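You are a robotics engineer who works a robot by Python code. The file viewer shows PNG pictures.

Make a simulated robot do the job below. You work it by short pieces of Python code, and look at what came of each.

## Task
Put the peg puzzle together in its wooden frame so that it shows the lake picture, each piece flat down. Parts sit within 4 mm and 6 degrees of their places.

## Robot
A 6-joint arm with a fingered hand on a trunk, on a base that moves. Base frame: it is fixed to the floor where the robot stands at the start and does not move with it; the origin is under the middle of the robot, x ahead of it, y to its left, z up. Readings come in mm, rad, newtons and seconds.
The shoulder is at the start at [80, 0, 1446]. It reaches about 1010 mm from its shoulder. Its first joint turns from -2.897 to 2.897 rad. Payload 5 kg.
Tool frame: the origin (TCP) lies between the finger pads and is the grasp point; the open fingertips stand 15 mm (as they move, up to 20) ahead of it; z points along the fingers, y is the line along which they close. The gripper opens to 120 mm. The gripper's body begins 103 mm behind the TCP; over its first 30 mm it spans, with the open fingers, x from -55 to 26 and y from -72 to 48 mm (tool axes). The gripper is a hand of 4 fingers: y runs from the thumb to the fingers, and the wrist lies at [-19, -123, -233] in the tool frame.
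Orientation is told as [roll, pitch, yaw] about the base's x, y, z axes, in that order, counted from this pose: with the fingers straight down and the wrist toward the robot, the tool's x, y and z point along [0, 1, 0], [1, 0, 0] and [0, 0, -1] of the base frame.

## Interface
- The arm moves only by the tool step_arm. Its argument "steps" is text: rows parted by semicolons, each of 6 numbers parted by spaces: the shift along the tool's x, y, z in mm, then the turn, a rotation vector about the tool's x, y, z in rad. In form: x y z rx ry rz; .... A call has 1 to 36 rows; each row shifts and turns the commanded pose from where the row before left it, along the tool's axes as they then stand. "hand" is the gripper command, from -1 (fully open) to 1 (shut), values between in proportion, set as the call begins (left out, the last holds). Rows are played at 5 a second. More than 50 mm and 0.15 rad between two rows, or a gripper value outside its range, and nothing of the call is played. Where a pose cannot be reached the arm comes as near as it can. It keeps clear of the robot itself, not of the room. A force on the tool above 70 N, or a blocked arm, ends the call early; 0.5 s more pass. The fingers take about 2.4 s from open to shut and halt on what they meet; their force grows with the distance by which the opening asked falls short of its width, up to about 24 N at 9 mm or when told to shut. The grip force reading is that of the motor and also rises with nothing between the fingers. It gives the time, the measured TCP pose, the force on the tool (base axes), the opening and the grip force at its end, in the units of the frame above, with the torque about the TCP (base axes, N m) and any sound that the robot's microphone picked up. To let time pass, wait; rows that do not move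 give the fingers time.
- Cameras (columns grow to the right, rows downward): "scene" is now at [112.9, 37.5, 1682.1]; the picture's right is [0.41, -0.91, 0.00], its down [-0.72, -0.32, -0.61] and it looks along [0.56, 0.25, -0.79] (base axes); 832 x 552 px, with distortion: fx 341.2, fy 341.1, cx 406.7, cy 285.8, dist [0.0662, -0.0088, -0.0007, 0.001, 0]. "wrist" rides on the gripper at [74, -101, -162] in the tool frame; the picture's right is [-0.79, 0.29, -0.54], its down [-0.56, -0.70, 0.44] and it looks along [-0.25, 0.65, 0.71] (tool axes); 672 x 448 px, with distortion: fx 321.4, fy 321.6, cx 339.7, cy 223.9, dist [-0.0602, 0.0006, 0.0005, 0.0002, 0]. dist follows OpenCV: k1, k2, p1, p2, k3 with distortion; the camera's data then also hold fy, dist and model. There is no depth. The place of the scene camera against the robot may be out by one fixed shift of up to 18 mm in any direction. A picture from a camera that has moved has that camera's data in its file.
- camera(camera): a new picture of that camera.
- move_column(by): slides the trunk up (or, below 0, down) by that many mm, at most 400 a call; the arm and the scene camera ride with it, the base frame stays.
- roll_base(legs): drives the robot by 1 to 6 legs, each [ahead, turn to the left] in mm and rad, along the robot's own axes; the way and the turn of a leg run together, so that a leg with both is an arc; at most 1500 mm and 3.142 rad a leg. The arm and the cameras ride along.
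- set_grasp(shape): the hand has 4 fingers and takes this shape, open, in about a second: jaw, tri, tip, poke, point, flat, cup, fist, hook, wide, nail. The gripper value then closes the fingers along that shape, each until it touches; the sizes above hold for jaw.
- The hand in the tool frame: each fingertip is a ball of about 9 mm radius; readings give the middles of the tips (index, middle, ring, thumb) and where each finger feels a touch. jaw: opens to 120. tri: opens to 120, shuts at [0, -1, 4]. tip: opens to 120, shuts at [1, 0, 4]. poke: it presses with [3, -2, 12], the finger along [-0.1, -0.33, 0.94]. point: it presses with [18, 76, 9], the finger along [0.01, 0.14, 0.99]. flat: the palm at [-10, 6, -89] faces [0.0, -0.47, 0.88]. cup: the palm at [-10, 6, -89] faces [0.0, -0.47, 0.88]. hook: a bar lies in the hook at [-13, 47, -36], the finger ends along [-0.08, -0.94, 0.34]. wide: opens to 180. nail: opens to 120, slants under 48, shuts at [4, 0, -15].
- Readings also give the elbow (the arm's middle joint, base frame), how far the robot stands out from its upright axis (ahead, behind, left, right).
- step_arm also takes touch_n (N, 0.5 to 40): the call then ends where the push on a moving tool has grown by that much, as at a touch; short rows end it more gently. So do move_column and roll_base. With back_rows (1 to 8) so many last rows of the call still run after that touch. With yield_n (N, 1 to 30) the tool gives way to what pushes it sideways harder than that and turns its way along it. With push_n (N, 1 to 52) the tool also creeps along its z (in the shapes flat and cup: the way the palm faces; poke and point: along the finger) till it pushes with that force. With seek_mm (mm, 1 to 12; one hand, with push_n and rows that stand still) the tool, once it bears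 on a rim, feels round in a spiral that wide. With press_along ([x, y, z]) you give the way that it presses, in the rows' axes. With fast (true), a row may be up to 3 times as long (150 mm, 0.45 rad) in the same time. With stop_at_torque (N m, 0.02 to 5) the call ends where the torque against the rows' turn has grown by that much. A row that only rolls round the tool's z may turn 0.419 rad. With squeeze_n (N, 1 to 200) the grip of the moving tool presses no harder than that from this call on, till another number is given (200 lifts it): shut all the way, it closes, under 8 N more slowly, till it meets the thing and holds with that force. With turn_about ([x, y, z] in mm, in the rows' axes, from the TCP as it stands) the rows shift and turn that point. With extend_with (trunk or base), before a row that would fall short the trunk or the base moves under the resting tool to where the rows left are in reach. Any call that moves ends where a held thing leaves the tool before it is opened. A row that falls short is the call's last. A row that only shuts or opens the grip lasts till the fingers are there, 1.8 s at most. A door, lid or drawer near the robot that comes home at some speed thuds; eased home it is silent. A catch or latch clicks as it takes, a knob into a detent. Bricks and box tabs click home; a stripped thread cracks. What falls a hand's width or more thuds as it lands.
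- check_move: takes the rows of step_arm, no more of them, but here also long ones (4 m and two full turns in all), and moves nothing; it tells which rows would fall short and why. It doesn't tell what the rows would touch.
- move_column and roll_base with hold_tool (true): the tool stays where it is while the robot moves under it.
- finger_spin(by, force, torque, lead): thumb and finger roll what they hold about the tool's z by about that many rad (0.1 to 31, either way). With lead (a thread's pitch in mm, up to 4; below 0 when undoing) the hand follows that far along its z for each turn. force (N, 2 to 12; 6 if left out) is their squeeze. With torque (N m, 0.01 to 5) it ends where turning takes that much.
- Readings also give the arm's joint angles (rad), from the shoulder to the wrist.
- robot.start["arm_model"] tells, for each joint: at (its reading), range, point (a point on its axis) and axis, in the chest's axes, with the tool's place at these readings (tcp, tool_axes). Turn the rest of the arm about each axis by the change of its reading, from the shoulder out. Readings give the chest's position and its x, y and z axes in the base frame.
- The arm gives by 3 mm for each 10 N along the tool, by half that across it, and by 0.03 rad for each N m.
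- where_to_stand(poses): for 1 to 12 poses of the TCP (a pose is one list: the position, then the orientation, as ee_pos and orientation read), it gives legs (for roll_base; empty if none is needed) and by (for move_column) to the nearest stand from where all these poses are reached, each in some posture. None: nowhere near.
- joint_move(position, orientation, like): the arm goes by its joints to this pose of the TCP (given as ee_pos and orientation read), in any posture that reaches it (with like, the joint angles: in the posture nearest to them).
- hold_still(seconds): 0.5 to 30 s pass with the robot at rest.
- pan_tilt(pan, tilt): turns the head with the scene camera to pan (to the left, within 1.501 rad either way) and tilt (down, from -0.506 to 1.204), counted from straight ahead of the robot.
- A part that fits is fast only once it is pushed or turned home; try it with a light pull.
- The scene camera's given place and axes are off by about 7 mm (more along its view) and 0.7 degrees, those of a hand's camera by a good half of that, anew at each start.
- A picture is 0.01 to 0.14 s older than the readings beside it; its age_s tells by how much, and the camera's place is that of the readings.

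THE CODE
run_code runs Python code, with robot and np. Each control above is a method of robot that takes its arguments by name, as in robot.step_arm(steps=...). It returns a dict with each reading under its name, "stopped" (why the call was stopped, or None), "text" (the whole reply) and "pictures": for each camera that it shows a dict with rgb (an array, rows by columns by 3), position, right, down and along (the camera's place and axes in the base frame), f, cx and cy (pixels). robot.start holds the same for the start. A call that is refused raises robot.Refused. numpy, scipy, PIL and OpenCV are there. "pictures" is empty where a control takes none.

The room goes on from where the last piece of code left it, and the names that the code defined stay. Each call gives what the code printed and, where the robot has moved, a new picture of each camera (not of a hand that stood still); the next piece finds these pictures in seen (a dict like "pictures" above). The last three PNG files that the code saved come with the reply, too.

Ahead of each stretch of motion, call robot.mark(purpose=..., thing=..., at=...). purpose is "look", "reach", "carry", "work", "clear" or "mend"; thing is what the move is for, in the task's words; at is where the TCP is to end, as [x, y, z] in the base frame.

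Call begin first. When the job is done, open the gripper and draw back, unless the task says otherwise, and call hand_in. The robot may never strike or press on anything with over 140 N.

Request:
begin()

```text
The code runs in /workdir/runs/start0.
time: 0.0
ee_pos: [181.6, 692.1, 1094.3]
orientation: [0.001, -0.001, 0.001]
ft_force: [0.2, 0.3, 0.2]
moment: [0.01, -0.02, 0.03]
opening: 119.6
grip_force: 0.1
shape: jaw
fingertips: [[8.2, 67.3, 4.3], [-13.3, 68.8, 5.0], [-35.5, 68.8, 0.1], [-0.4, -68.4, 2.0]]
joint angles: [-1.6, 0.909, 0.0, 1.077, -0.693, -1.916, 1.333]
elbow: [70.8, 341.7, 1229.1]
trunk travel left (down, up): [-725.0, 115.0]
robot x, y, heading: [-3.3, 0.1, -0.002]
stands out: [296.0, 296.0, 782.0, 338.0]
chest position: [1.1, -0.7, 1445.9]
chest axes: [[1.0, 0.0, 0.0], [0.0, 1.0, -0.0003], [0.0, 0.0003, 1.0]]
head pan, tilt: [0.421, 0.913]
at 0 s; pictures: scene, wrist
```

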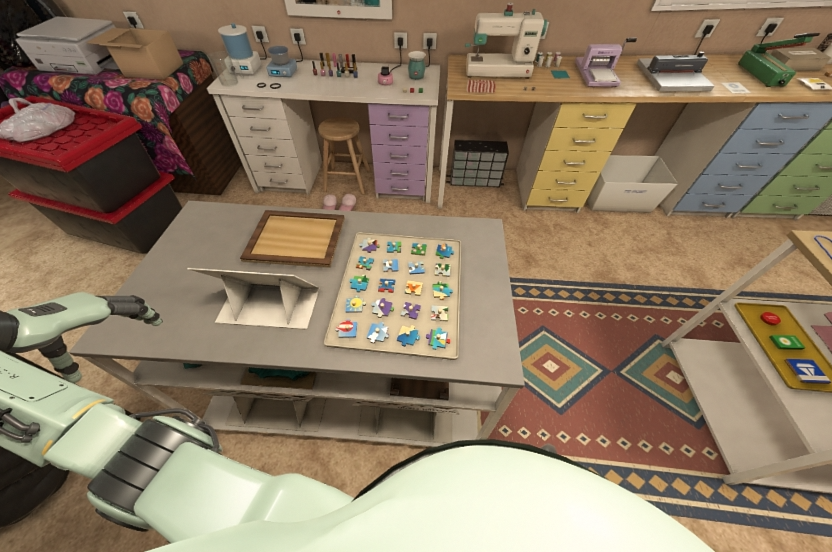

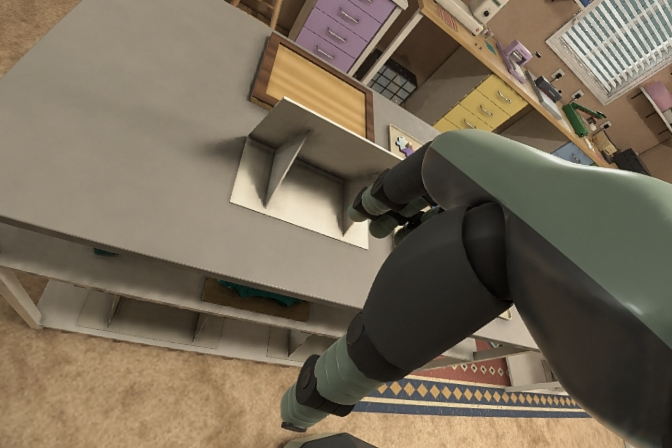

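```python
import numpy as np, cv2
from PIL import Image
s=robot.start
for k,v in s.items():
    if k!='pictures': print(k, v if k!='text' else '')
for c,p in s['pictures'].items():
    print(c,{k:v for k,v in p.items() if k!='rgb'})
im=s['pictures']['scene']['rgb']
Image.fromarray(im[190:400,170:530]).resize((1440,840),Image.LANCZOS).save('a.png')
print([m for m in dir(robot) if not m.startswith('_')])
```

```text
stopped None
text 
time 0.0
ee_pos [181.6, 692.1, 1094.3]
orientation [0.001, -0.001, 0.001]
ft_force [0.2, 0.3, 0.2]
moment [0.01, -0.02, 0.03]
opening 119.6
grip_force 0.1
shape jaw
fingertips [[8.2, 67.3, 4.3], [-13.3, 68.8, 5.0], [-35.5, 68.8, 0.1], [-0.4, -68.4, 2.0]]
joint angles [-1.6, 0.909, 0.0, 1.077, -0.693, -1.916, 1.333]
elbow [70.8, 341.7, 1229.1]
trunk travel left (down, up) [-725.0, 115.0]
robot x, y, heading [-3.3, 0.1, -0.002]
stands out [296.0, 296.0, 782.0, 338.0]
chest position [1.1, -0.7, 1445.9]
chest axes [[1.0, 0.0, 0.0], [0.0, 1.0, -0.0003], [0.0, 0.0003, 1.0]]
head pan, tilt [0.421, 0.913]
arm_model {'at': [-1.60117, 0.91001, 0.0, 1.07652, -0.69324, -1.91707, 1.33396], 'range': [[-2.86234, 2.86234], [-1.15192, 2.16421], [0.0, 0.0], [0.03491, 2.56563], [-2.86234, 2.86234], [-2.00713, 2.00713], [-3.00197, 3.00197]], 'point': [[79.9, -0.4, 105.1], [80.0, -0.4, 0.1], [77.0, 96.0, -74.9], [69.5, 344.7, -219.1], [66.0, 459.8, -210.6], [59.6, 671.1, -117.1], [101.7, 671.1, -173.1]], 'axis': [[0.0, 0.0003, -1.0], [0.9995, 0.0304, 0.0], [0.0, 0.0, 0.0], [0.9995, 0.0304, 0.0], [-0.0278, 0.9142, 0.4042], [0.7767, -0.2348, 0.5845], [0.6014, 0.0003, -0.799]], 'slides': [False, False, False, False, False, False, False], 'tcp': [182.3, 690.6, -350.2], 'tool_axes': [[0.0, 1.0, 0.0004], [1.0, 0.0, -0.0006], [-0.0006, 0.0004, -1.0]]}
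scene {'position': array([ 112.9,   37.5, 1682.1]), 'right': array([ 4.083e-01, -9.128e-01,  2.000e-04]), 'down': array([-0.7227, -0.3234, -0.6108]), 'along': array([ 0.5577,  0.2493, -0.7917]), 'f': 341.2, 'cx': 406.7, 'cy': 285.8, 'fy': 341.1, 'dist': array([ 0.0662, -0.0088, -0.0007,  0.001 ,  0.    ]), 'model': 'radial', 'age_s': 0.114}
wrist {'position': array([  80.9,  765.2, 1255.5]), 'right': array([ 0.2884, -0.7886,  0.5429]), 'down': array([-0.7002, -0.5604, -0.4422]), 'along': array([ 0.6531, -0.2527, -0.7139]), 'f': 321.4, 'cx': 339.7, 'cy': 223.9, 'fy': 321.6, 'dist': array([-0.0602,  0.0006,  0.0005,  0.0002,  0.    ]), 'model': 'radial', 'age_s': 0.091}
['Refused', 'start']
at 0 s; pictures: a.png
```

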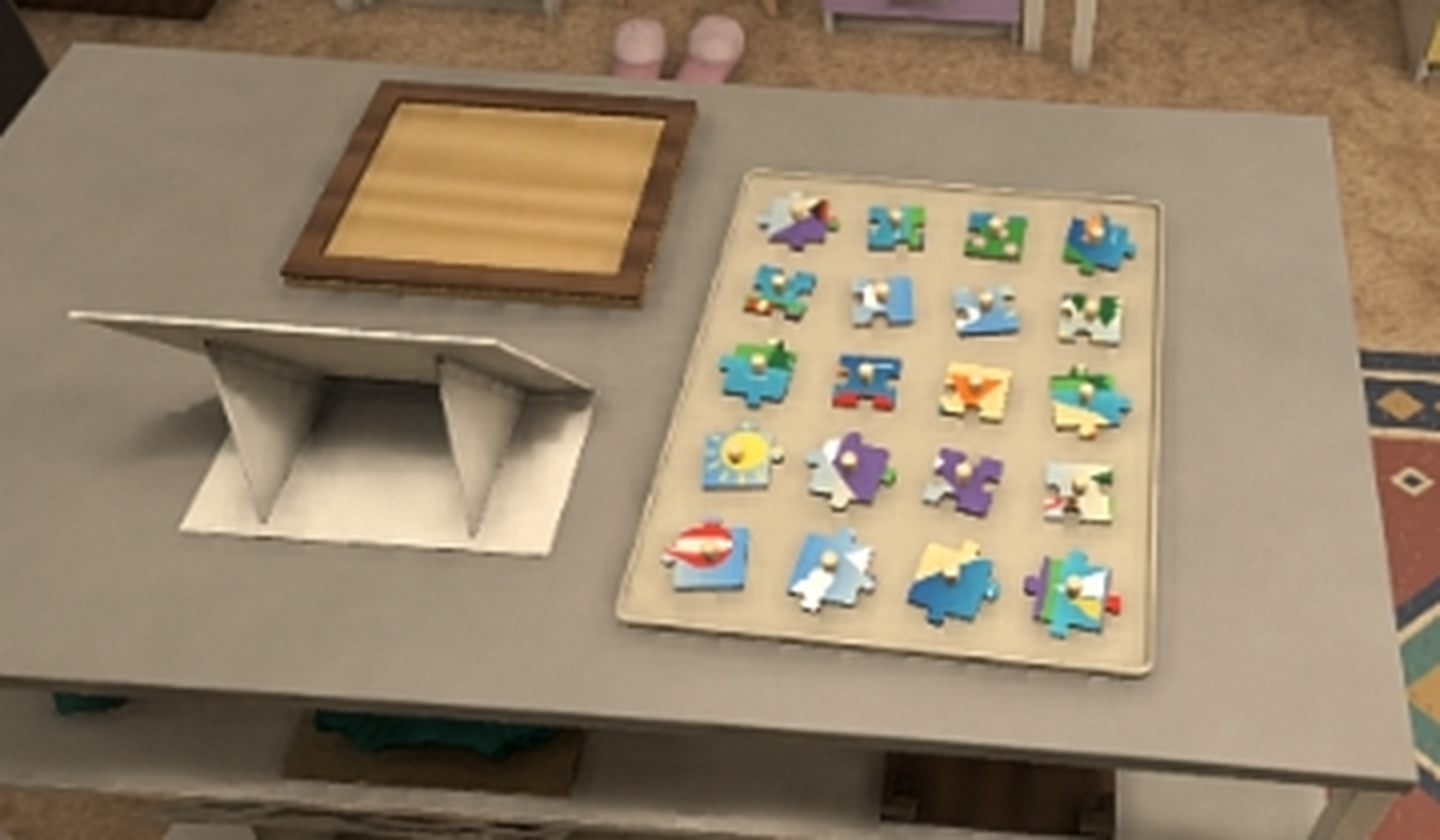

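```python
def K(p): return np.array([[p['f'],0,p['cx']],[0,p.get('fy',p['f']),p['cy']],[0,0,1.]])
def Rm(p):
    R=np.array([p['right'],p['down'],p['along']],float)
    u,_,vt=np.linalg.svd(R); return u@vt
def ray(p,uv):
    uv=np.array(uv,float).reshape(-1,1,2)
    n=cv2.undistortPointsIter(uv,K(p),np.array(p['dist'],float),None,None,(cv2.TERM_CRITERIA_COUNT|cv2.TERM_CRITERIA_EPS,50,1e-9)).reshape(-1,2)
    d=np.c_[n,np.ones(len(n))]@Rm(p)
    return d/np.linalg.norm(d,axis=1,keepdims=True)
def onz(p,uv,z):
    d=ray(p,uv); o=np.array(p['position'],float)
    return o+d*((z-o[2])/d[:,2])[:,None]
def proj(p,X):
    X=np.array(X,float).reshape(-1,3)
    c=(X-np.array(p['position']))@Rm(p).T
    return cv2.projectPoints(c,np.zeros(3),np.zeros(3),K(p),np.array(p['dist'],float))[0].reshape(-1,2)
def tri(obs):
    A=np.zeros((3,3));b=np.zeros(3)
    for p,uv in obs:
        d=ray(p,uv)[0];M=np.eye(3)-np.outer(d,d);A+=M;b+=M@np.array(p['position'])
    X=np.linalg.solve(A,b)
    return X,[np.round(proj(p,X)[0]-uv,1) for p,uv in obs]
np.set_printoptions(precision=3,suppress=True,linewidth=160)
S0=s['pictures']['scene'];W0=s['pictures']['wrist']
print(tri([(S0,(215.2,321.7)),(W0,(230,202))]))
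print(tri([(S0,(307,328)),(W0,(367.5,248))]))
print(tri([(S0,(240.5,259)),(W0,(249,99))]))
print(tri([(S0,(265.3,210.3)),(W0,(272,31))]))
print(tri([(S0,(187.5,268.5)),(W0,(284,97))]))
```

```text
(array([389.017, 791.537, 794.706]), [array([ 0. , -3.2]), array([-1.2,  5.6])])
(array([478.574, 527.246, 798.144]), [array([ 0.1, -3. ]), array([-1. ,  4.3])])
(array([610.029, 883.192, 810.339]), [array([-0.9, -2.7]), array([-0.4,  4.9])])
(array([836.06 , 953.793, 829.486]), [array([-1.8, -3.4]), array([-0.1,  6.3])])
(array([423.479, 803.311, 998.629]), [array([-1.6, -3.9]), array([-0.9,  8.7])])
at 0 s; pictures: none, as the robot has not moved
```

```python
print('table',onz(S0,[(188,201),(502,219),(523.5,386),(75,353)],800))
print('frame',onz(S0,[(265.3,210.3),(344,215),(330,264),(240.5,258)],812))
print('tray',onz(S0,[(356,232),(461,240),(458,358),(324,345)],805))
print('floor',onz(S0,[(440,206),(375,196),(256,192),(340,208),(150,252),(520,210),(665,215),(590,210),(725,480),(230,190),(60,500),(830,215)],0))
print('cart',onz(S0,[(790,232),(735,303),(662,343)],800),onz(S0,[(662,343),(725,480)],150))
def topview(p,z,x0,x1,y0,y1,res,interp=cv2.INTER_CUBIC):
    # image up = +x, right = -y
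    xs=np.arange(x1,x0,-res);ys=np.arange(y1,y0,-res)
    X,Y=np.meshgrid(xs,ys,indexing='ij')
    P=np.c_[X.ravel(),Y.ravel(),np.full(X.size,z)]
    c=(P-np.array(p['position']))@Rm(p).T
    uv=projc(p,c)
    bad=(c[:,2]<=0)|(np.hypot(c[:,0],c[:,1])>1.7*c[:,2])
    uv[bad]=-10
    return cv2.remap(p['rgb'],uv[:,0].reshape(X.shape).astype('f'),uv[:,1].reshape(X.shape).astype('f'),interp)
def projc(p,c):
    x=c[:,0]/c[:,2];y=c[:,1]/c[:,2];k1,k2,p1,p2,k3=p['dist'];r2=x*x+y*y
    g=1+k1*r2+k2*r2**2+k3*r2**3
    xd=x*g+2*p1*x*y+p2*(r2+2*x*x);yd=y*g+p1*(r2+2*y*y)+2*p2*x*y
    return np.c_[xd*p['f']+p['cx'],yd*p['fy']+p['cy']]
def proj(p,X):
    X=np.array(X,float).reshape(-1,3)
    return projc(p,(X-np.array(p['position']))@Rm(p).T)
Image.fromarray(topview(S0,0,-1000,3500,-2500,3000,5)).save('a.png')
```

```text
table [[ 766.584 1266.586  800.   ]
 [1175.79   115.218  800.   ]
 [ 555.285 -101.629  800.   ]
 [ 154.987 1043.541  800.   ]]
frame [[837.468 953.73  812.   ]
 [939.297 668.935 812.   ]
 [704.799 585.828 812.   ]
 [604.193 873.54  812.   ]]
tray [[ 882.905  586.409  805.   ]
 [1001.278  220.09   805.   ]
 [ 557.355   79.929  805.   ]
 [ 439.691  441.823  805.   ]]
floor [[ 2095.545   648.578     0.   ]
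 [ 2000.845  1151.414     0.   ]
 [ 1657.79   2006.946     0.   ]
 [ 1766.231  1325.179     0.   ]
 [  867.196  2207.534     0.   ]
 [ 2288.726    90.375     0.   ]
 [ 2625.254  -847.215     0.   ]
 [ 2484.983  -371.167     0.   ]
 [  906.085 -1053.055     0.   ]
 [ 1593.301  2199.285     0.   ]
 [ -263.632  1394.372     0.   ]
 [ 3022.902 -1807.51      0.   ]]
cart [[1488.338 -797.595  800.   ]
 [1075.394 -608.392  800.   ]
 [ 841.019 -420.738  800.   ]] [[1377.553 -758.403  150.   ]
 [ 835.353 -955.806  150.   ]]
at 0 s; pictures: a.png
```

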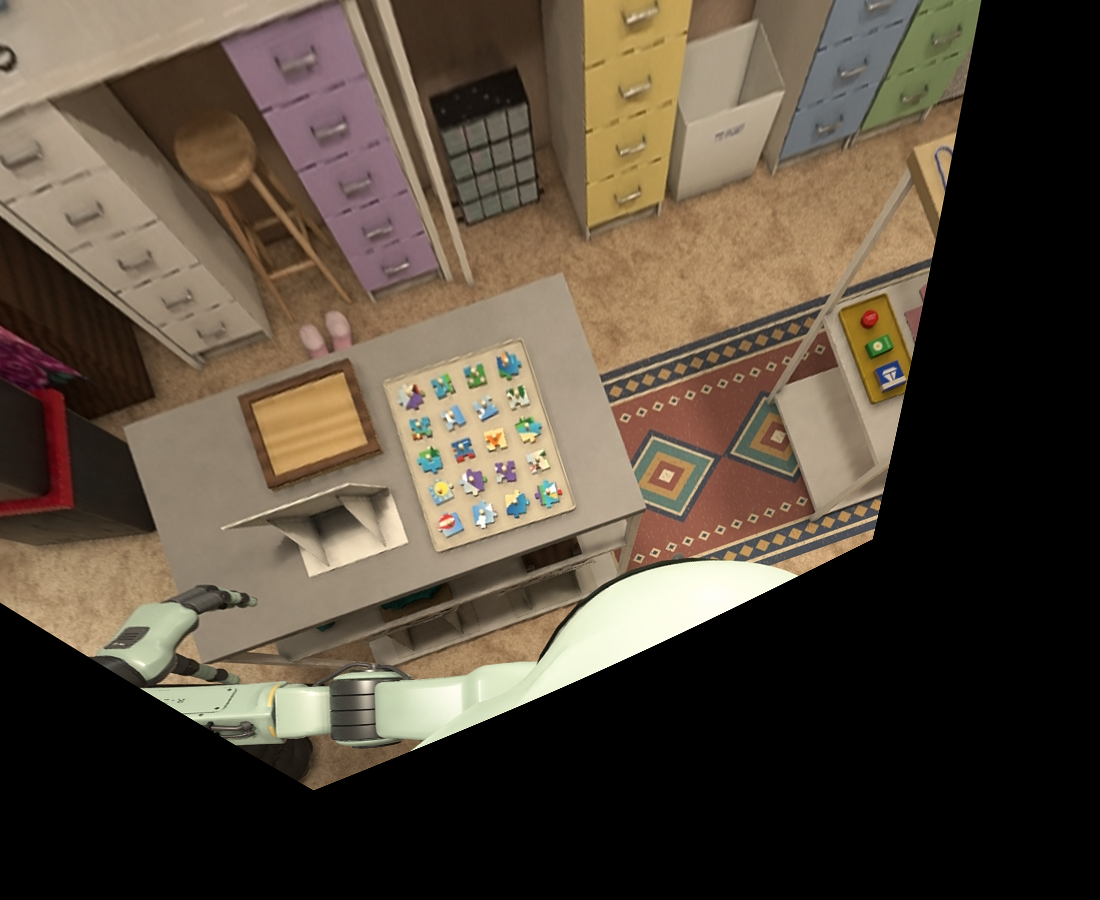

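```python
robot.mark(purpose="look",thing="way round the table",at=[181.6,692.1,1094.3])
r=robot.pan_tilt(pan=-0.65,tilt=0.85)
print(r['text'])
```

```text
time: 1.7
ee_pos: [181.6, 692.1, 1094.3]
orientation: [0.001, -0.001, 0.001]
ft_force: [0.0, 0.3, 0.8]
moment: [0.02, 0.0, 0.04]
opening: 119.6
grip_force: 0.0
shape: jaw
fingertips: [[8.2, 67.3, 4.3], [-13.3, 68.8, 5.0], [-35.5, 68.8, 0.1], [-0.4, -68.4, 2.0]]
joint angles: [-1.6, 0.909, 0.0, 1.077, -0.693, -1.916, 1.333]
elbow: [70.8, 341.7, 1229.1]
trunk travel left (down, up): [-725.0, 115.0]
robot x, y, heading: [-3.3, 0.1, -0.002]
stands out: [296.0, 296.0, 782.0, 338.0]
chest position: [1.1, -0.7, 1445.9]
chest axes: [[1.0, 0.0, 0.0], [0.0, 1.0, -0.0003], [0.0, 0.0003, 1.0]]
head pan, tilt: [-0.649, 0.852]
at 2 s; pictures: scene, wrist
```

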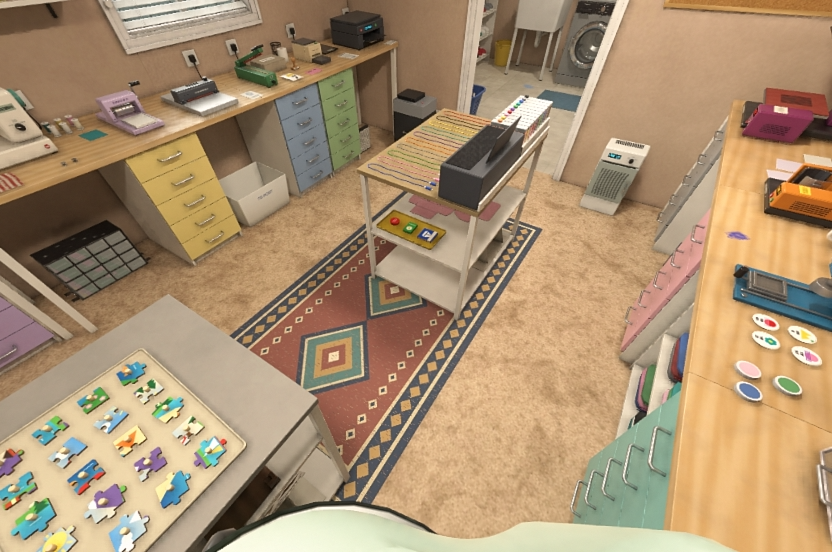

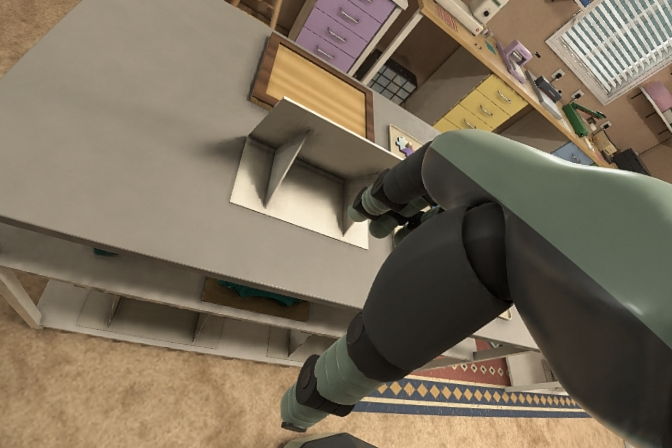

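```python
S1=seen['scene']
print({k:v for k,v in S1.items() if k!='rgb'})
th=np.radians(19.3); U=np.array([np.cos(th),np.sin(th),0]);V=np.array([-np.sin(th),np.cos(th),0])
def uv_(P): P=np.atleast_2d(P); return np.c_[P@U,P@V,P[:,2]]
print('table',uv_(onz(S1,[(169,295),(317.5,399)],800)), uv_(onz(S0,[(188,201),(502,219),(523.5,386),(75,353)],800)))
print('table leg',uv_(onz(S1,[(348,482)],0)))
print('cart feet',uv_(onz(S1,[(456,319),(373,285),(513,237)],0)))
for z in (750,800,850): print('cart top',z,uv_(onz(S1,[(358,170),(476,214),(443,109)],z)))
print('behind drawers',uv_(onz(S1,[(572,521),(620,358),(653,250)],0)))
for z in (750,850,900): print('behind top',z,uv_(onz(S1,[(668,527),(733,100)],z)))
print('far desks',uv_(onz(S1,[(95,331),(190,267),(241,234),(247,228),(289,203),(300,198)],0)))
for z in (750,800): print('far desk top',uv_(onz(S1,[(0,198),(397,43)],z)),uv_(onz(S0,[(207,92),(438,104),(446,97),(830,98)],z)))
print('slippers',uv_(onz(S0,[(330,196),(350,195),(330,209),(347,211)],30)))
print(tri([(S0,(790,232)),(S1,(358,170))]))
```

```text
{'position': array([ 105.9,  -57.2, 1688. ]), 'right': array([-0.605, -0.797,  0.   ]), 'down': array([-0.599,  0.455, -0.659]), 'along': array([ 0.525, -0.399, -0.752]), 'f': 341.2, 'cx': 406.7, 'cy': 285.8, 'fy': 341.1, 'dist': array([ 0.066, -0.009, -0.001,  0.001,  0.   ]), 'model': 'radial', 'age_s': 0.088}
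table [[1140.633 -271.617  800.   ]
 [ 487.243 -272.871  800.   ]] [[1142.127  942.038  800.   ]
 [1147.793 -279.873  800.   ]
 [ 490.488 -279.448  800.   ]
 [ 491.182  933.669  800.   ]]
table leg [[ 487.218 -243.486    0.   ]]
cart feet [[  501.209 -1264.301     0.   ]
 [ 1086.244 -1205.657     0.   ]
 [  504.034 -2162.418     0.   ]]
cart top 750 [[ 1180.019 -1295.654   750.   ]
 [  512.119 -1298.566   750.   ]
 [ 1179.729 -2173.839   750.   ]]
cart top 800 [[ 1121.438 -1231.333   800.   ]
 [  489.141 -1234.089   800.   ]
 [ 1121.164 -2062.706   800.   ]]
cart top 850 [[ 1062.858 -1167.011   850.   ]
 [  466.162 -1169.613   850.   ]
 [ 1062.599 -1951.573   850.   ]]
behind drawers [[ -344.627  -642.91      0.   ]
 [ -354.98  -1526.009     0.   ]
 [ -354.69  -2549.614     0.   ]]
behind top 750 [[ -326.172  -504.841   750.   ]
 [ -310.189 -3178.85    750.   ]]
behind top 850 [[ -282.759  -460.507   850.   ]
 [ -268.48  -2849.44    850.   ]]
behind top 900 [[ -261.052  -438.34    900.   ]
 [ -247.625 -2684.735   900.   ]]
far desks [[ 2181.757   -61.674     0.   ]
 [ 2209.099  -654.899     0.   ]
 [ 2210.566 -1067.814     0.   ]
 [ 2230.296 -1138.8       0.   ]
 [ 2206.687 -1542.842     0.   ]
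 [ 2183.3   -1644.099     0.   ]]
far desk top [[ 2280.893  -221.61    750.   ]
 [ 2208.124 -3141.817   750.   ]] [[ 2142.672  1322.724   750.   ]
 [ 2149.348    -9.403   750.   ]
 [ 2235.9     -53.014   750.   ]
 [ 2253.06  -2038.72    750.   ]]
far desk top [[ 2163.63   -214.54    800.   ]
 [ 2094.74  -2979.086   800.   ]] [[ 2034.115  1251.667   800.   ]
 [ 2040.433    -9.002   800.   ]
 [ 2122.341   -50.273   800.   ]
 [ 2138.581 -1929.461   800.   ]]
slippers [[2199.299  757.756   30.   ]
 [2225.305  609.23    30.   ]
 [2051.741  725.516   30.   ]
 [2041.288  597.637   30.   ]]
(array([1490.533, -802.122,  791.106]), [array([-0.8,  1.8]), array([-0.7, -1.2])])
at 2 s; pictures: none, as the robot has not moved
```

```python
from scipy.spatial.transform import Rotation as Rot
from scipy.optimize import least_squares
for z in (200,350): print(onz(W0,[(283,446),(320,434),(358,444)],z))
AM=s['arm_model']; JI=[0,1,3,4,5,6]
def fk(q):
    R=np.eye(3);t=np.zeros(3);pts=[]
    for i in range(7):
        p=np.array(AM['point'][i]);pts.append(R@p+t)
        if i==2: continue
        a=np.array(AM['axis'][i]);a=a/np.linalg.norm(a)
        Ri=Rot.from_rotvec(a*(q[i]-AM['at'][i])).as_matrix()
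        t=t+R@(p-Ri@p);R=R@Ri
    return R@np.array(AM['tcp'])+t,R@np.array(AM['tool_axes']).T,pts
R0=np.array([[0,1,0],[1,0,0],[0,0,-1.]]).T
def Rtool(o): return Rot.from_euler('xyz',o).as_matrix()@R0
lo=np.array([AM['range'][i][0] for i in JI]);hi=np.array([AM['range'][i][1] for i in JI])
def q7(q): return np.array([q[0],q[1],0,q[2],q[3],q[4],q[5]])
print(fk(AM['at'])[0])
# analytic reach test in chest frame
Wt=np.array([-19,-123,-233.]);L1=np.linalg.norm(np.array(AM['point'][3])-AM['point'][1]);L2=np.linalg.norm(np.array(AM['point'][5])-AM['point'][3]);print(L1,L2)
def ik(P,R,q0):
    def f(q):
        p,Rr,_=fk(q7(q));return np.r_[(p-P)/200,Rot.from_matrix(Rr@R.T).as_rotvec()]
    r=least_squares(f,np.clip(q0,lo+1e-3,hi-1e-3),bounds=(lo,hi),xtol=1e-6,ftol=1e-8)
    return r.x,np.linalg.norm(r.fun)
for drop in (400,500,600):
  for rad in (400,500,600,700,800):
    out=[]
    for sg in (1,-1):
        q=np.array([0,.6,1.2,0,-1.3,0]);last=None
        for y in range(0,181,10):
            q,e=ik(np.array([80+rad,0,-drop]),Rtool([0,0,sg*np.radians(y)]),q)
            if e>2e-3:break
            last=y;ql=q
            if y==0:q0=q
        out.append(last)
    print(drop,rad,out,q0,'elbow over tcp',round(fk(q7(q0))[2][3][2]+drop))
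```

```text
[[175.605 289.468 200.   ]
 [247.697 180.328 200.   ]
 [268.344  28.254 200.   ]]
[[162.146 357.076 350.   ]
 [223.993 263.446 350.   ]
 [241.706 132.984 350.   ]]
[ 182.3  690.6 -350.2]
408.9656464790166 342.1095877054603
400 400 [40, 40] [ 0.068 -0.01   2.474  0.042 -1.819 -0.045] elbow over tcp -7
400 500 [60, 50] [ 0.05   0.201  2.197  0.03  -1.753 -0.035] elbow over tcp 9
400 600 [80, 70] [ 0.04   0.402  1.88   0.024 -1.636 -0.03 ] elbow over tcp 41
400 700 [90, 100] [ 0.033  0.616  1.499  0.02  -1.47  -0.028] elbow over tcp 90
400 800 [40, 60] [ 0.028  0.889  0.969  0.018 -1.213 -0.029] elbow over tcp 174
500 400 [70, 70] [ 0.069 -0.178  2.285  0.041 -1.463 -0.059] elbow over tcp 93
500 500 [90, 80] [ 0.05   0.063  2.033  0.03  -1.451 -0.044] elbow over tcp 96
500 600 [130, 100] [ 0.04   0.292  1.725  0.024 -1.371 -0.037] elbow over tcp 121
500 700 [70, 90] [ 0.033  0.536  1.333  0.021 -1.224 -0.034] elbow over tcp 170
500 800 [20, 40] [ 0.028  0.875  0.704  0.021 -0.934 -0.035] elbow over tcp 269
600 400 [100, 90] [ 0.069 -0.247  2.04   0.045 -1.149 -0.073] elbow over tcp 196
600 500 [130, 110] [ 0.05  -0.002  1.803  0.033 -1.157 -0.054] elbow over tcp 193
600 600 [100, 120] [ 0.04   0.244  1.494  0.027 -1.093 -0.044] elbow over tcp 214
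600 700 [50, 70] [ 0.033  0.524  1.061  0.024 -0.94  -0.041] elbow over tcp 267
600 800 [None, None] [ 0.033  0.524  1.061  0.024 -0.94  -0.041] elbow over tcp 267
at 2 s; pictures: none, as the robot has not moved
```

```python
def brief(r,keys=('time','ee_pos','orientation','ft_force','opening','grip_force','robot x, y, heading')):
    print('stopped:',r.get('stopped'),'|',' '.join(f"{k}={r[k]}" for k in keys if k in r))
robot.mark(purpose="reach",thing="peg puzzle (far side of the table)",at=[1100,550,1094])
robot.pan_tilt(pan=0.0,tilt=0.95)
r=robot.roll_base(legs=[[166,-1.232],[194,0],[628,1.571],[660,0],[338,0.785]])
print(r['text'])
b=r['robot x, y, heading'];print(uv_(np.array([b[0],b[1],0])),np.degrees(b[2]-th))
```

```text
time: 19.2
ee_pos: [1013.2, 393.5, 1098.3]
orientation: [-0.001, 0.001, 1.143]
ft_force: [0.5, 0.0, 0.5]
moment: [0.03, -0.03, -0.03]
opening: 119.7
grip_force: 0.1
shape: jaw
fingertips: [[8.2, 67.3, 4.3], [-13.3, 68.8, 5.0], [-35.5, 68.8, 0.1], [-0.4, -68.4, 2.0]]
joint angles: [-1.6, 0.911, 0.0, 1.075, -0.693, -1.916, 1.335]
elbow: [1282.1, 144.8, 1229.1]
trunk travel left (down, up): [-725.0, 115.0]
robot x, y, heading: [1563.6, -60.4, 1.147]
stands out: [296.0, 296.0, 782.0, 338.0]
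chest position: [1567.1, -61.3, 1449.4]
chest axes: [[0.4152, 0.9097, 0.0002], [-0.9097, 0.4152, 0.0002], [0.0001, -0.0003, 1.0]]
head pan, tilt: [-0.002, 0.949]
cut short: leg 3
[[1455.764 -573.798    0.   ]] 46.41825910150543
at 19 s; pictures: scene, wrist
```

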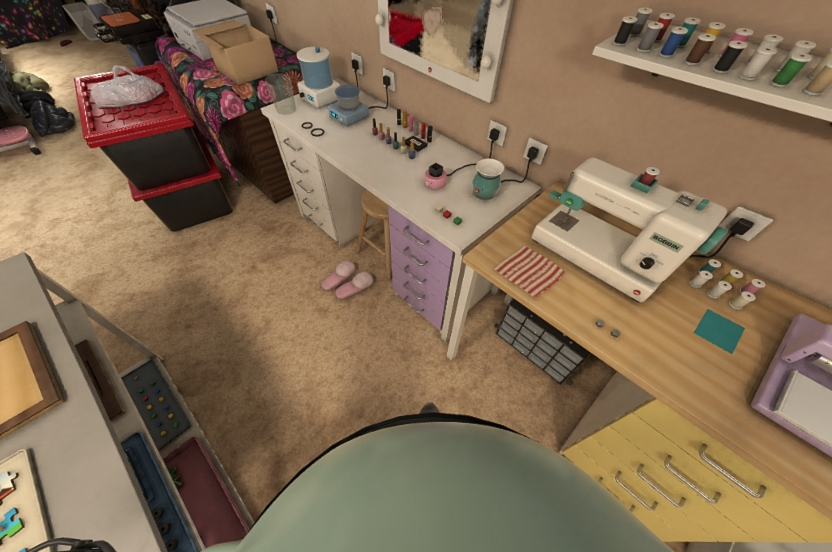

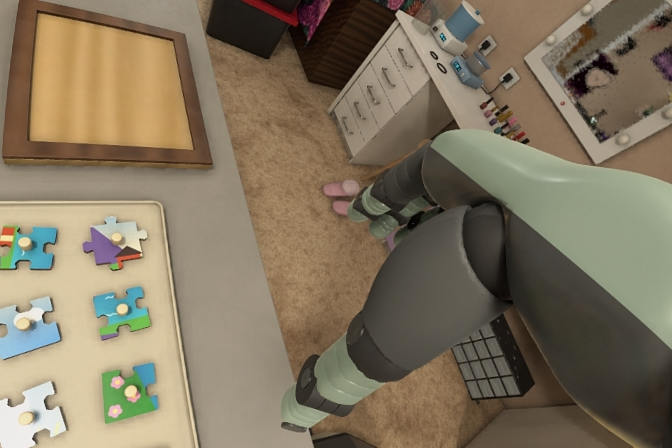

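```python
print(r['stopped'])
S2=seen['scene'];W2=seen['wrist']
for z in (780,790,800,810):
    print(z,uv_(onz(S2,[(26,253),(60,328),(168,550)],z))[:,:2].ravel(),'|',uv_(onz(S0,[(188,201),(502,219)],z))[:,:2].ravel(),'|',uv_(onz(W2,[(200,2),(300,390)],z))[:,:2].ravel())
print(tri([(S0,(188,201)),(S2,(26,253))]))
print('shelf/leg foot',uv_(onz(S2,[(163,360)],0)),uv_(onz(S2,[(163,360),(253,521)],150)))
print('slippers',uv_(onz(S2,[(321,287),(336,297),(372,276)],0)))
```

```text
None
780 [1180.724  935.835 1173.639  553.947 1184.134 -162.972] | [1165.326  963.44  1171.12  -286.175] | [1219.939  832.108 1196.403  -47.861]
790 [1184.706  920.025 1177.7    542.371 1188.078 -166.599] | [1153.727  952.739 1159.457 -283.024] | [1214.571  815.009 1191.528  -46.578]
800 [1188.688  904.215 1181.761  530.795 1192.022 -170.226] | [1142.127  942.038 1147.793 -279.873] | [1209.204  797.91  1186.652  -45.294]
810 [1192.67   888.405 1185.821  519.219 1195.966 -173.853] | [1130.528  931.336 1136.13  -276.722] | [1203.837  780.811 1181.776  -44.011]
(array([ 787.968, 1302.959,  766.149]), [array([1.4, 1.3]), array([-1.3, -1.8])])
shelf/leg foot [[1154.515  905.68     0.   ]] [[1188.882  781.199  150.   ]
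 [1176.135  -66.836  150.   ]]
slippers [[1997.596  728.826    0.   ]
 [2018.255  608.16     0.   ]
 [2272.812  579.378    0.   ]]
at 19 s; pictures: none, as the robot has not moved
```

```python
robot.mark(purpose="reach",thing="peg puzzle (far side of the table)",at=[1420,-50,1094])
r=robot.roll_base(legs=[[425,0.761],[264,0],[157,1.571]])
print(r['stopped'],r['text'])
b=r['robot x, y, heading'];print(uv_(np.array([b[0],b[1],0])),np.degrees(b[2]-th))
```

```text
None time: 28.0
ee_pos: [1417.1, -44.5, 1097.2]
orientation: [0.001, 0.0, -2.823]
ft_force: [-0.7, 0.4, 0.2]
moment: [-0.03, 0.04, -0.02]
opening: 119.8
grip_force: 0.1
shape: jaw
fingertips: [[8.2, 67.3, 4.3], [-13.3, 68.8, 5.0], [-35.5, 68.8, 0.1], [0.8, -70.7, 2.2]]
joint angles: [-1.6, 0.911, 0.0, 1.079, -0.695, -1.92, 1.332]
elbow: [1417.6, 317.8, 1226.4]
trunk travel left (down, up): [-725.0, 115.0]
robot x, y, heading: [1376.8, 665.7, -2.825]
stands out: [296.0, 296.0, 782.0, 338.0]
chest position: [1374.0, 668.7, 1445.5]
chest axes: [[-0.9494, -0.3141, -0.0001], [0.3141, -0.9494, -0.0002], [0.0, -0.0003, 1.0]]
head pan, tilt: [-0.002, 0.949]
[[1519.449  173.236    0.   ]] -181.16057712445757
at 28 s; pictures: scene, wrist
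```

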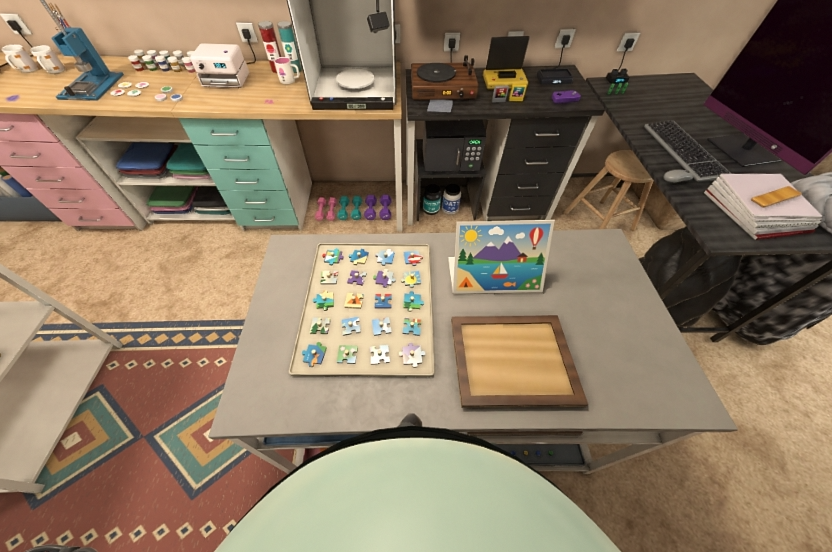

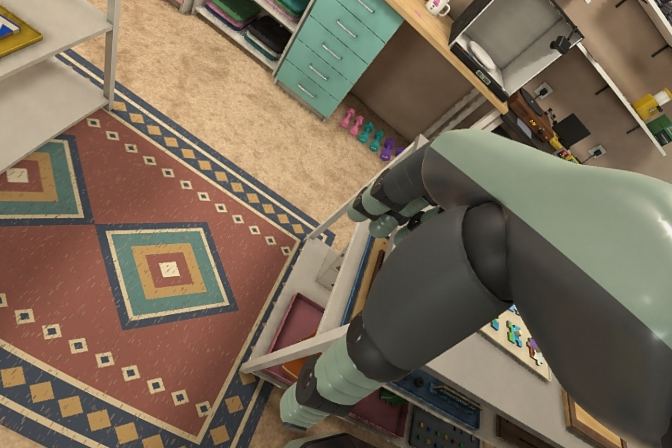

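```python
def shot(cam,n=1):
    ps=[robot.camera(camera=cam)['pictures'][cam] for _ in range(n)]
    p=dict(ps[-1]);p['rgb']=np.mean([q['rgb'] for q in ps],axis=0).round().astype(np.uint8);return p
S3=shot('scene',4)
print({k:v for k,v in S3.items() if k!='rgb'})
def crop(p,x0,y0,x1,y1,k,name):
    im=p['rgb'] if isinstance(p,dict) else p
    Image.fromarray(im[y0:y1,x0:x1]).resize(((x1-x0)*k,(y1-y0)*k),Image.BICUBIC).save(name)
crop(S3,280,235,445,385,8,'a.png');crop(S3,440,210,565,300,10,'b.png');crop(S3,440,305,600,420,8,'c.png')
```

```text
{'position': array([1261.1,  631.4, 1678.9]), 'right': array([-0.312,  0.95 ,  0.   ]), 'down': array([ 0.773,  0.254, -0.582]), 'along': array([-0.553, -0.181, -0.813]), 'f': 341.2, 'cx': 406.7, 'cy': 285.8, 'fy': 341.1, 'dist': array([ 0.066, -0.009, -0.001,  0.001,  0.   ]), 'model': 'radial', 'age_s': 0.089}
at 28 s; pictures: a.png, b.png, c.png
```

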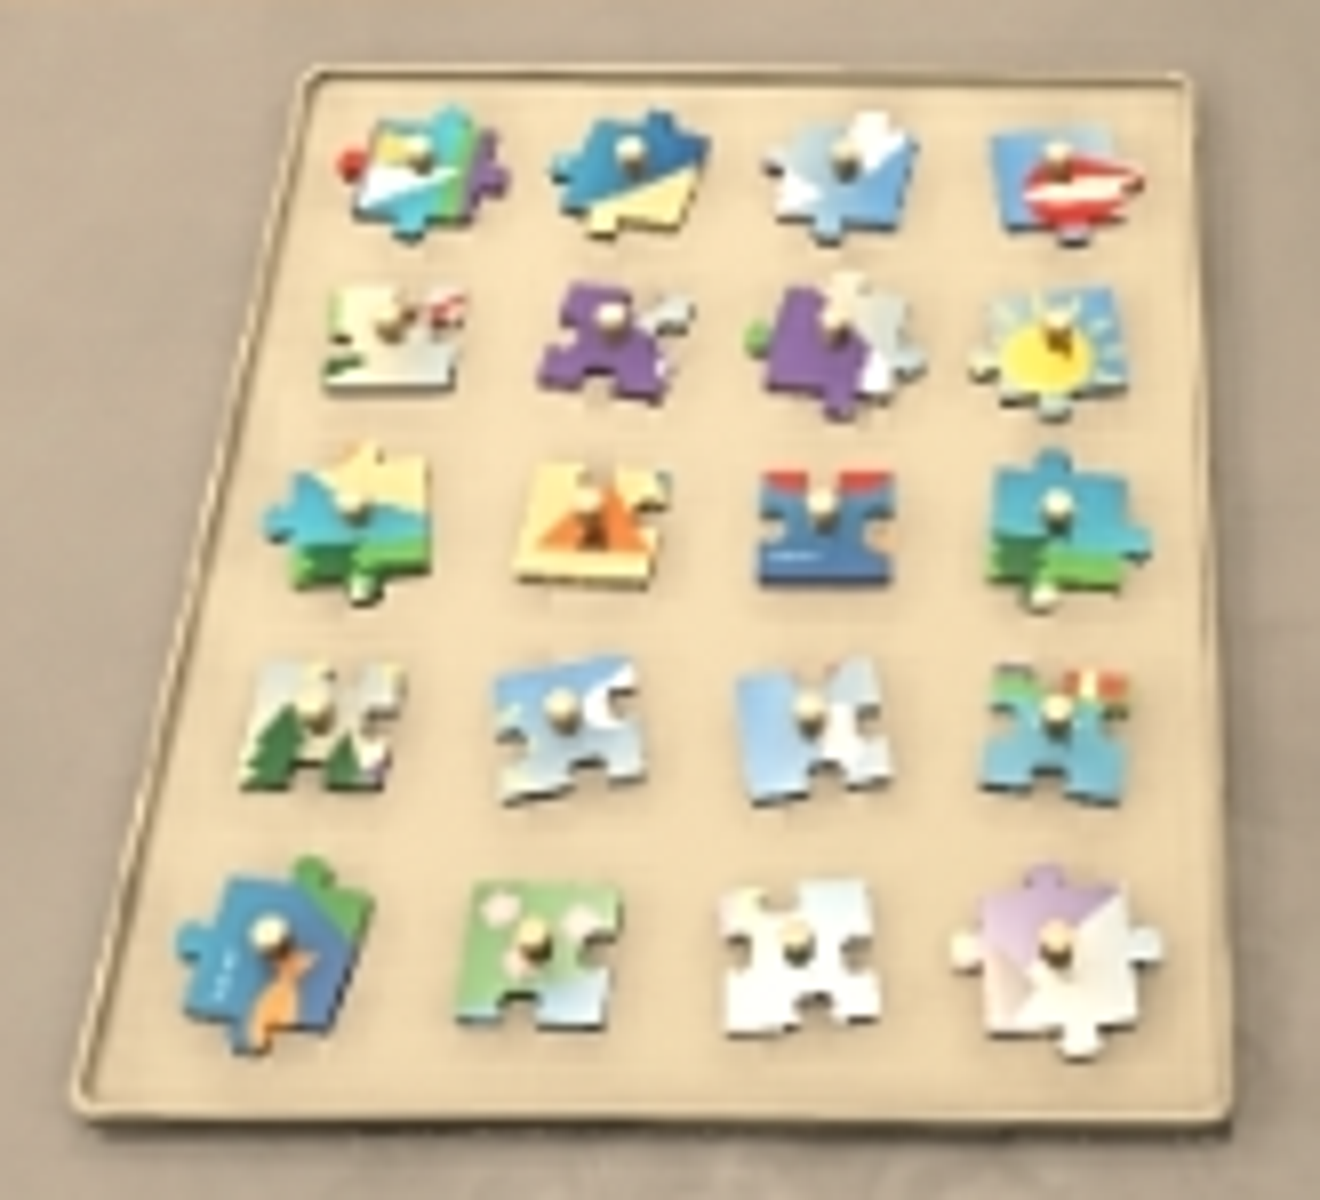

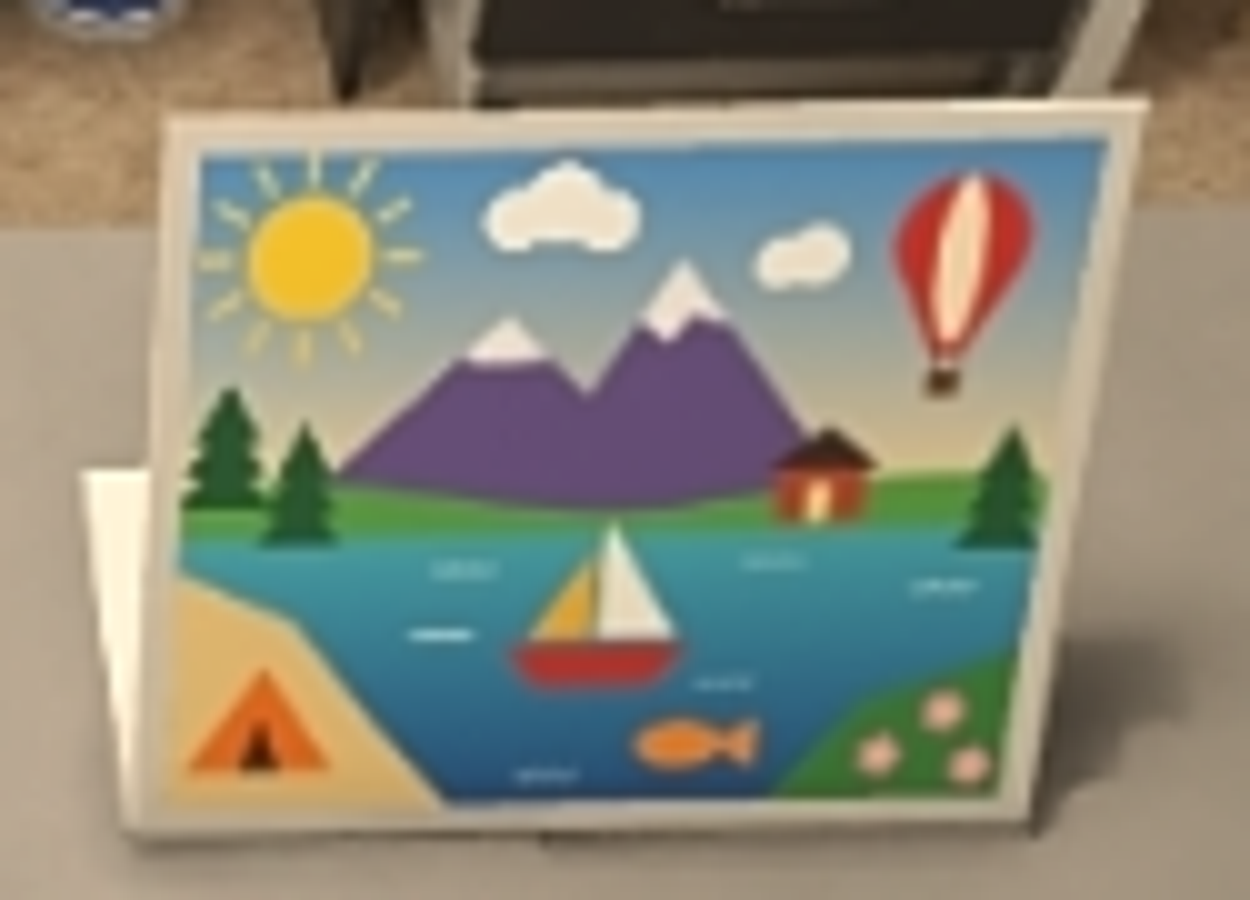

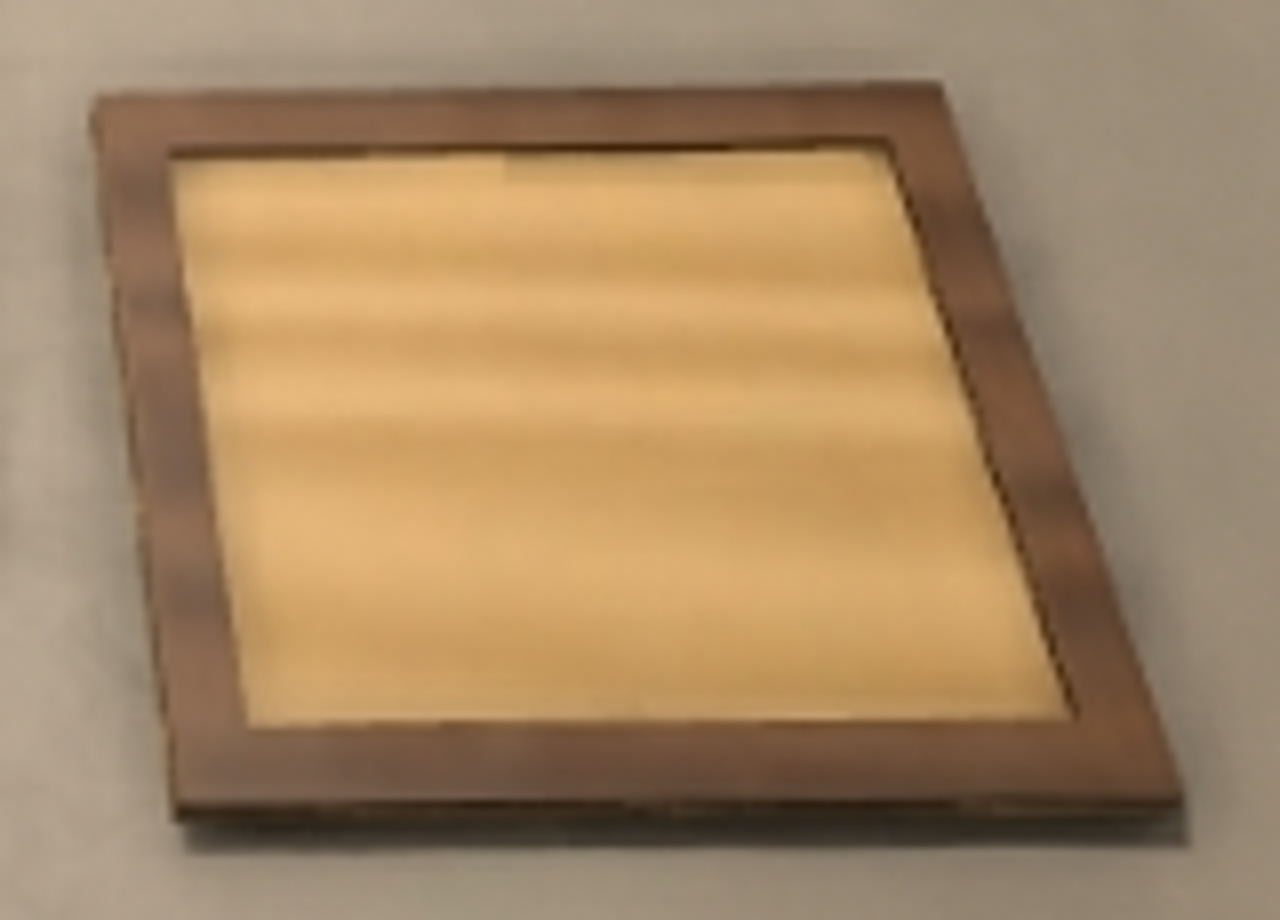

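```python
crop(W2,0,190,200,448,6,'a.png');crop(W2,0,0,230,180,6,'b.png')
def c2p(x0,y0,k,pts): return (np.array(pts,float)+.5)/k-.5+[x0,y0]
fo3=c2p(440,305,8,[(93,96),(944,83),(1186,797),(173,804)])
fi3=c2p(440,305,8,[(166,148),(896,136),(1082,719),(245,727)])
fo0=c2p(170,190,4,[(644,292),(281,272),(381,80),(697,101)])
for a,b_ in zip(fo3,fo0): print(tri([(S3,a),(S0,b_)]))
for z in (770,780,790):
    P=onz(S3,fi3,z);Q=onz(S3,fo3,z);print(z,np.linalg.norm(P-np.roll(P,1,0),axis=1),np.linalg.norm(Q-np.roll(Q,1,0),axis=1))
```

```text
(array([724.204, 597.226, 793.439]), [array([ 0.5, -0.1]), array([0.5, 0.1])])
(array([617.122, 895.218, 790.353]), [array([ 0.6, -0.2]), array([0.6, 0.2])])
(array([860.974, 982.672, 786.858]), [array([ 0.5, -0.1]), array([0.3, 0.1])])
(array([965.062, 684.621, 786.363]), [array([ 1.4, -0.3]), array([1. , 0.1])])
770 [217.795 273.646 217.998 272.775] [265.397 323.08  265.598 324.155]
780 [215.399 270.636 215.599 269.774] [262.477 319.525 262.675 320.589]
790 [213.003 267.625 213.201 266.773] [259.557 315.971 259.753 317.022]
at 28 s; pictures: a.png, b.png
```

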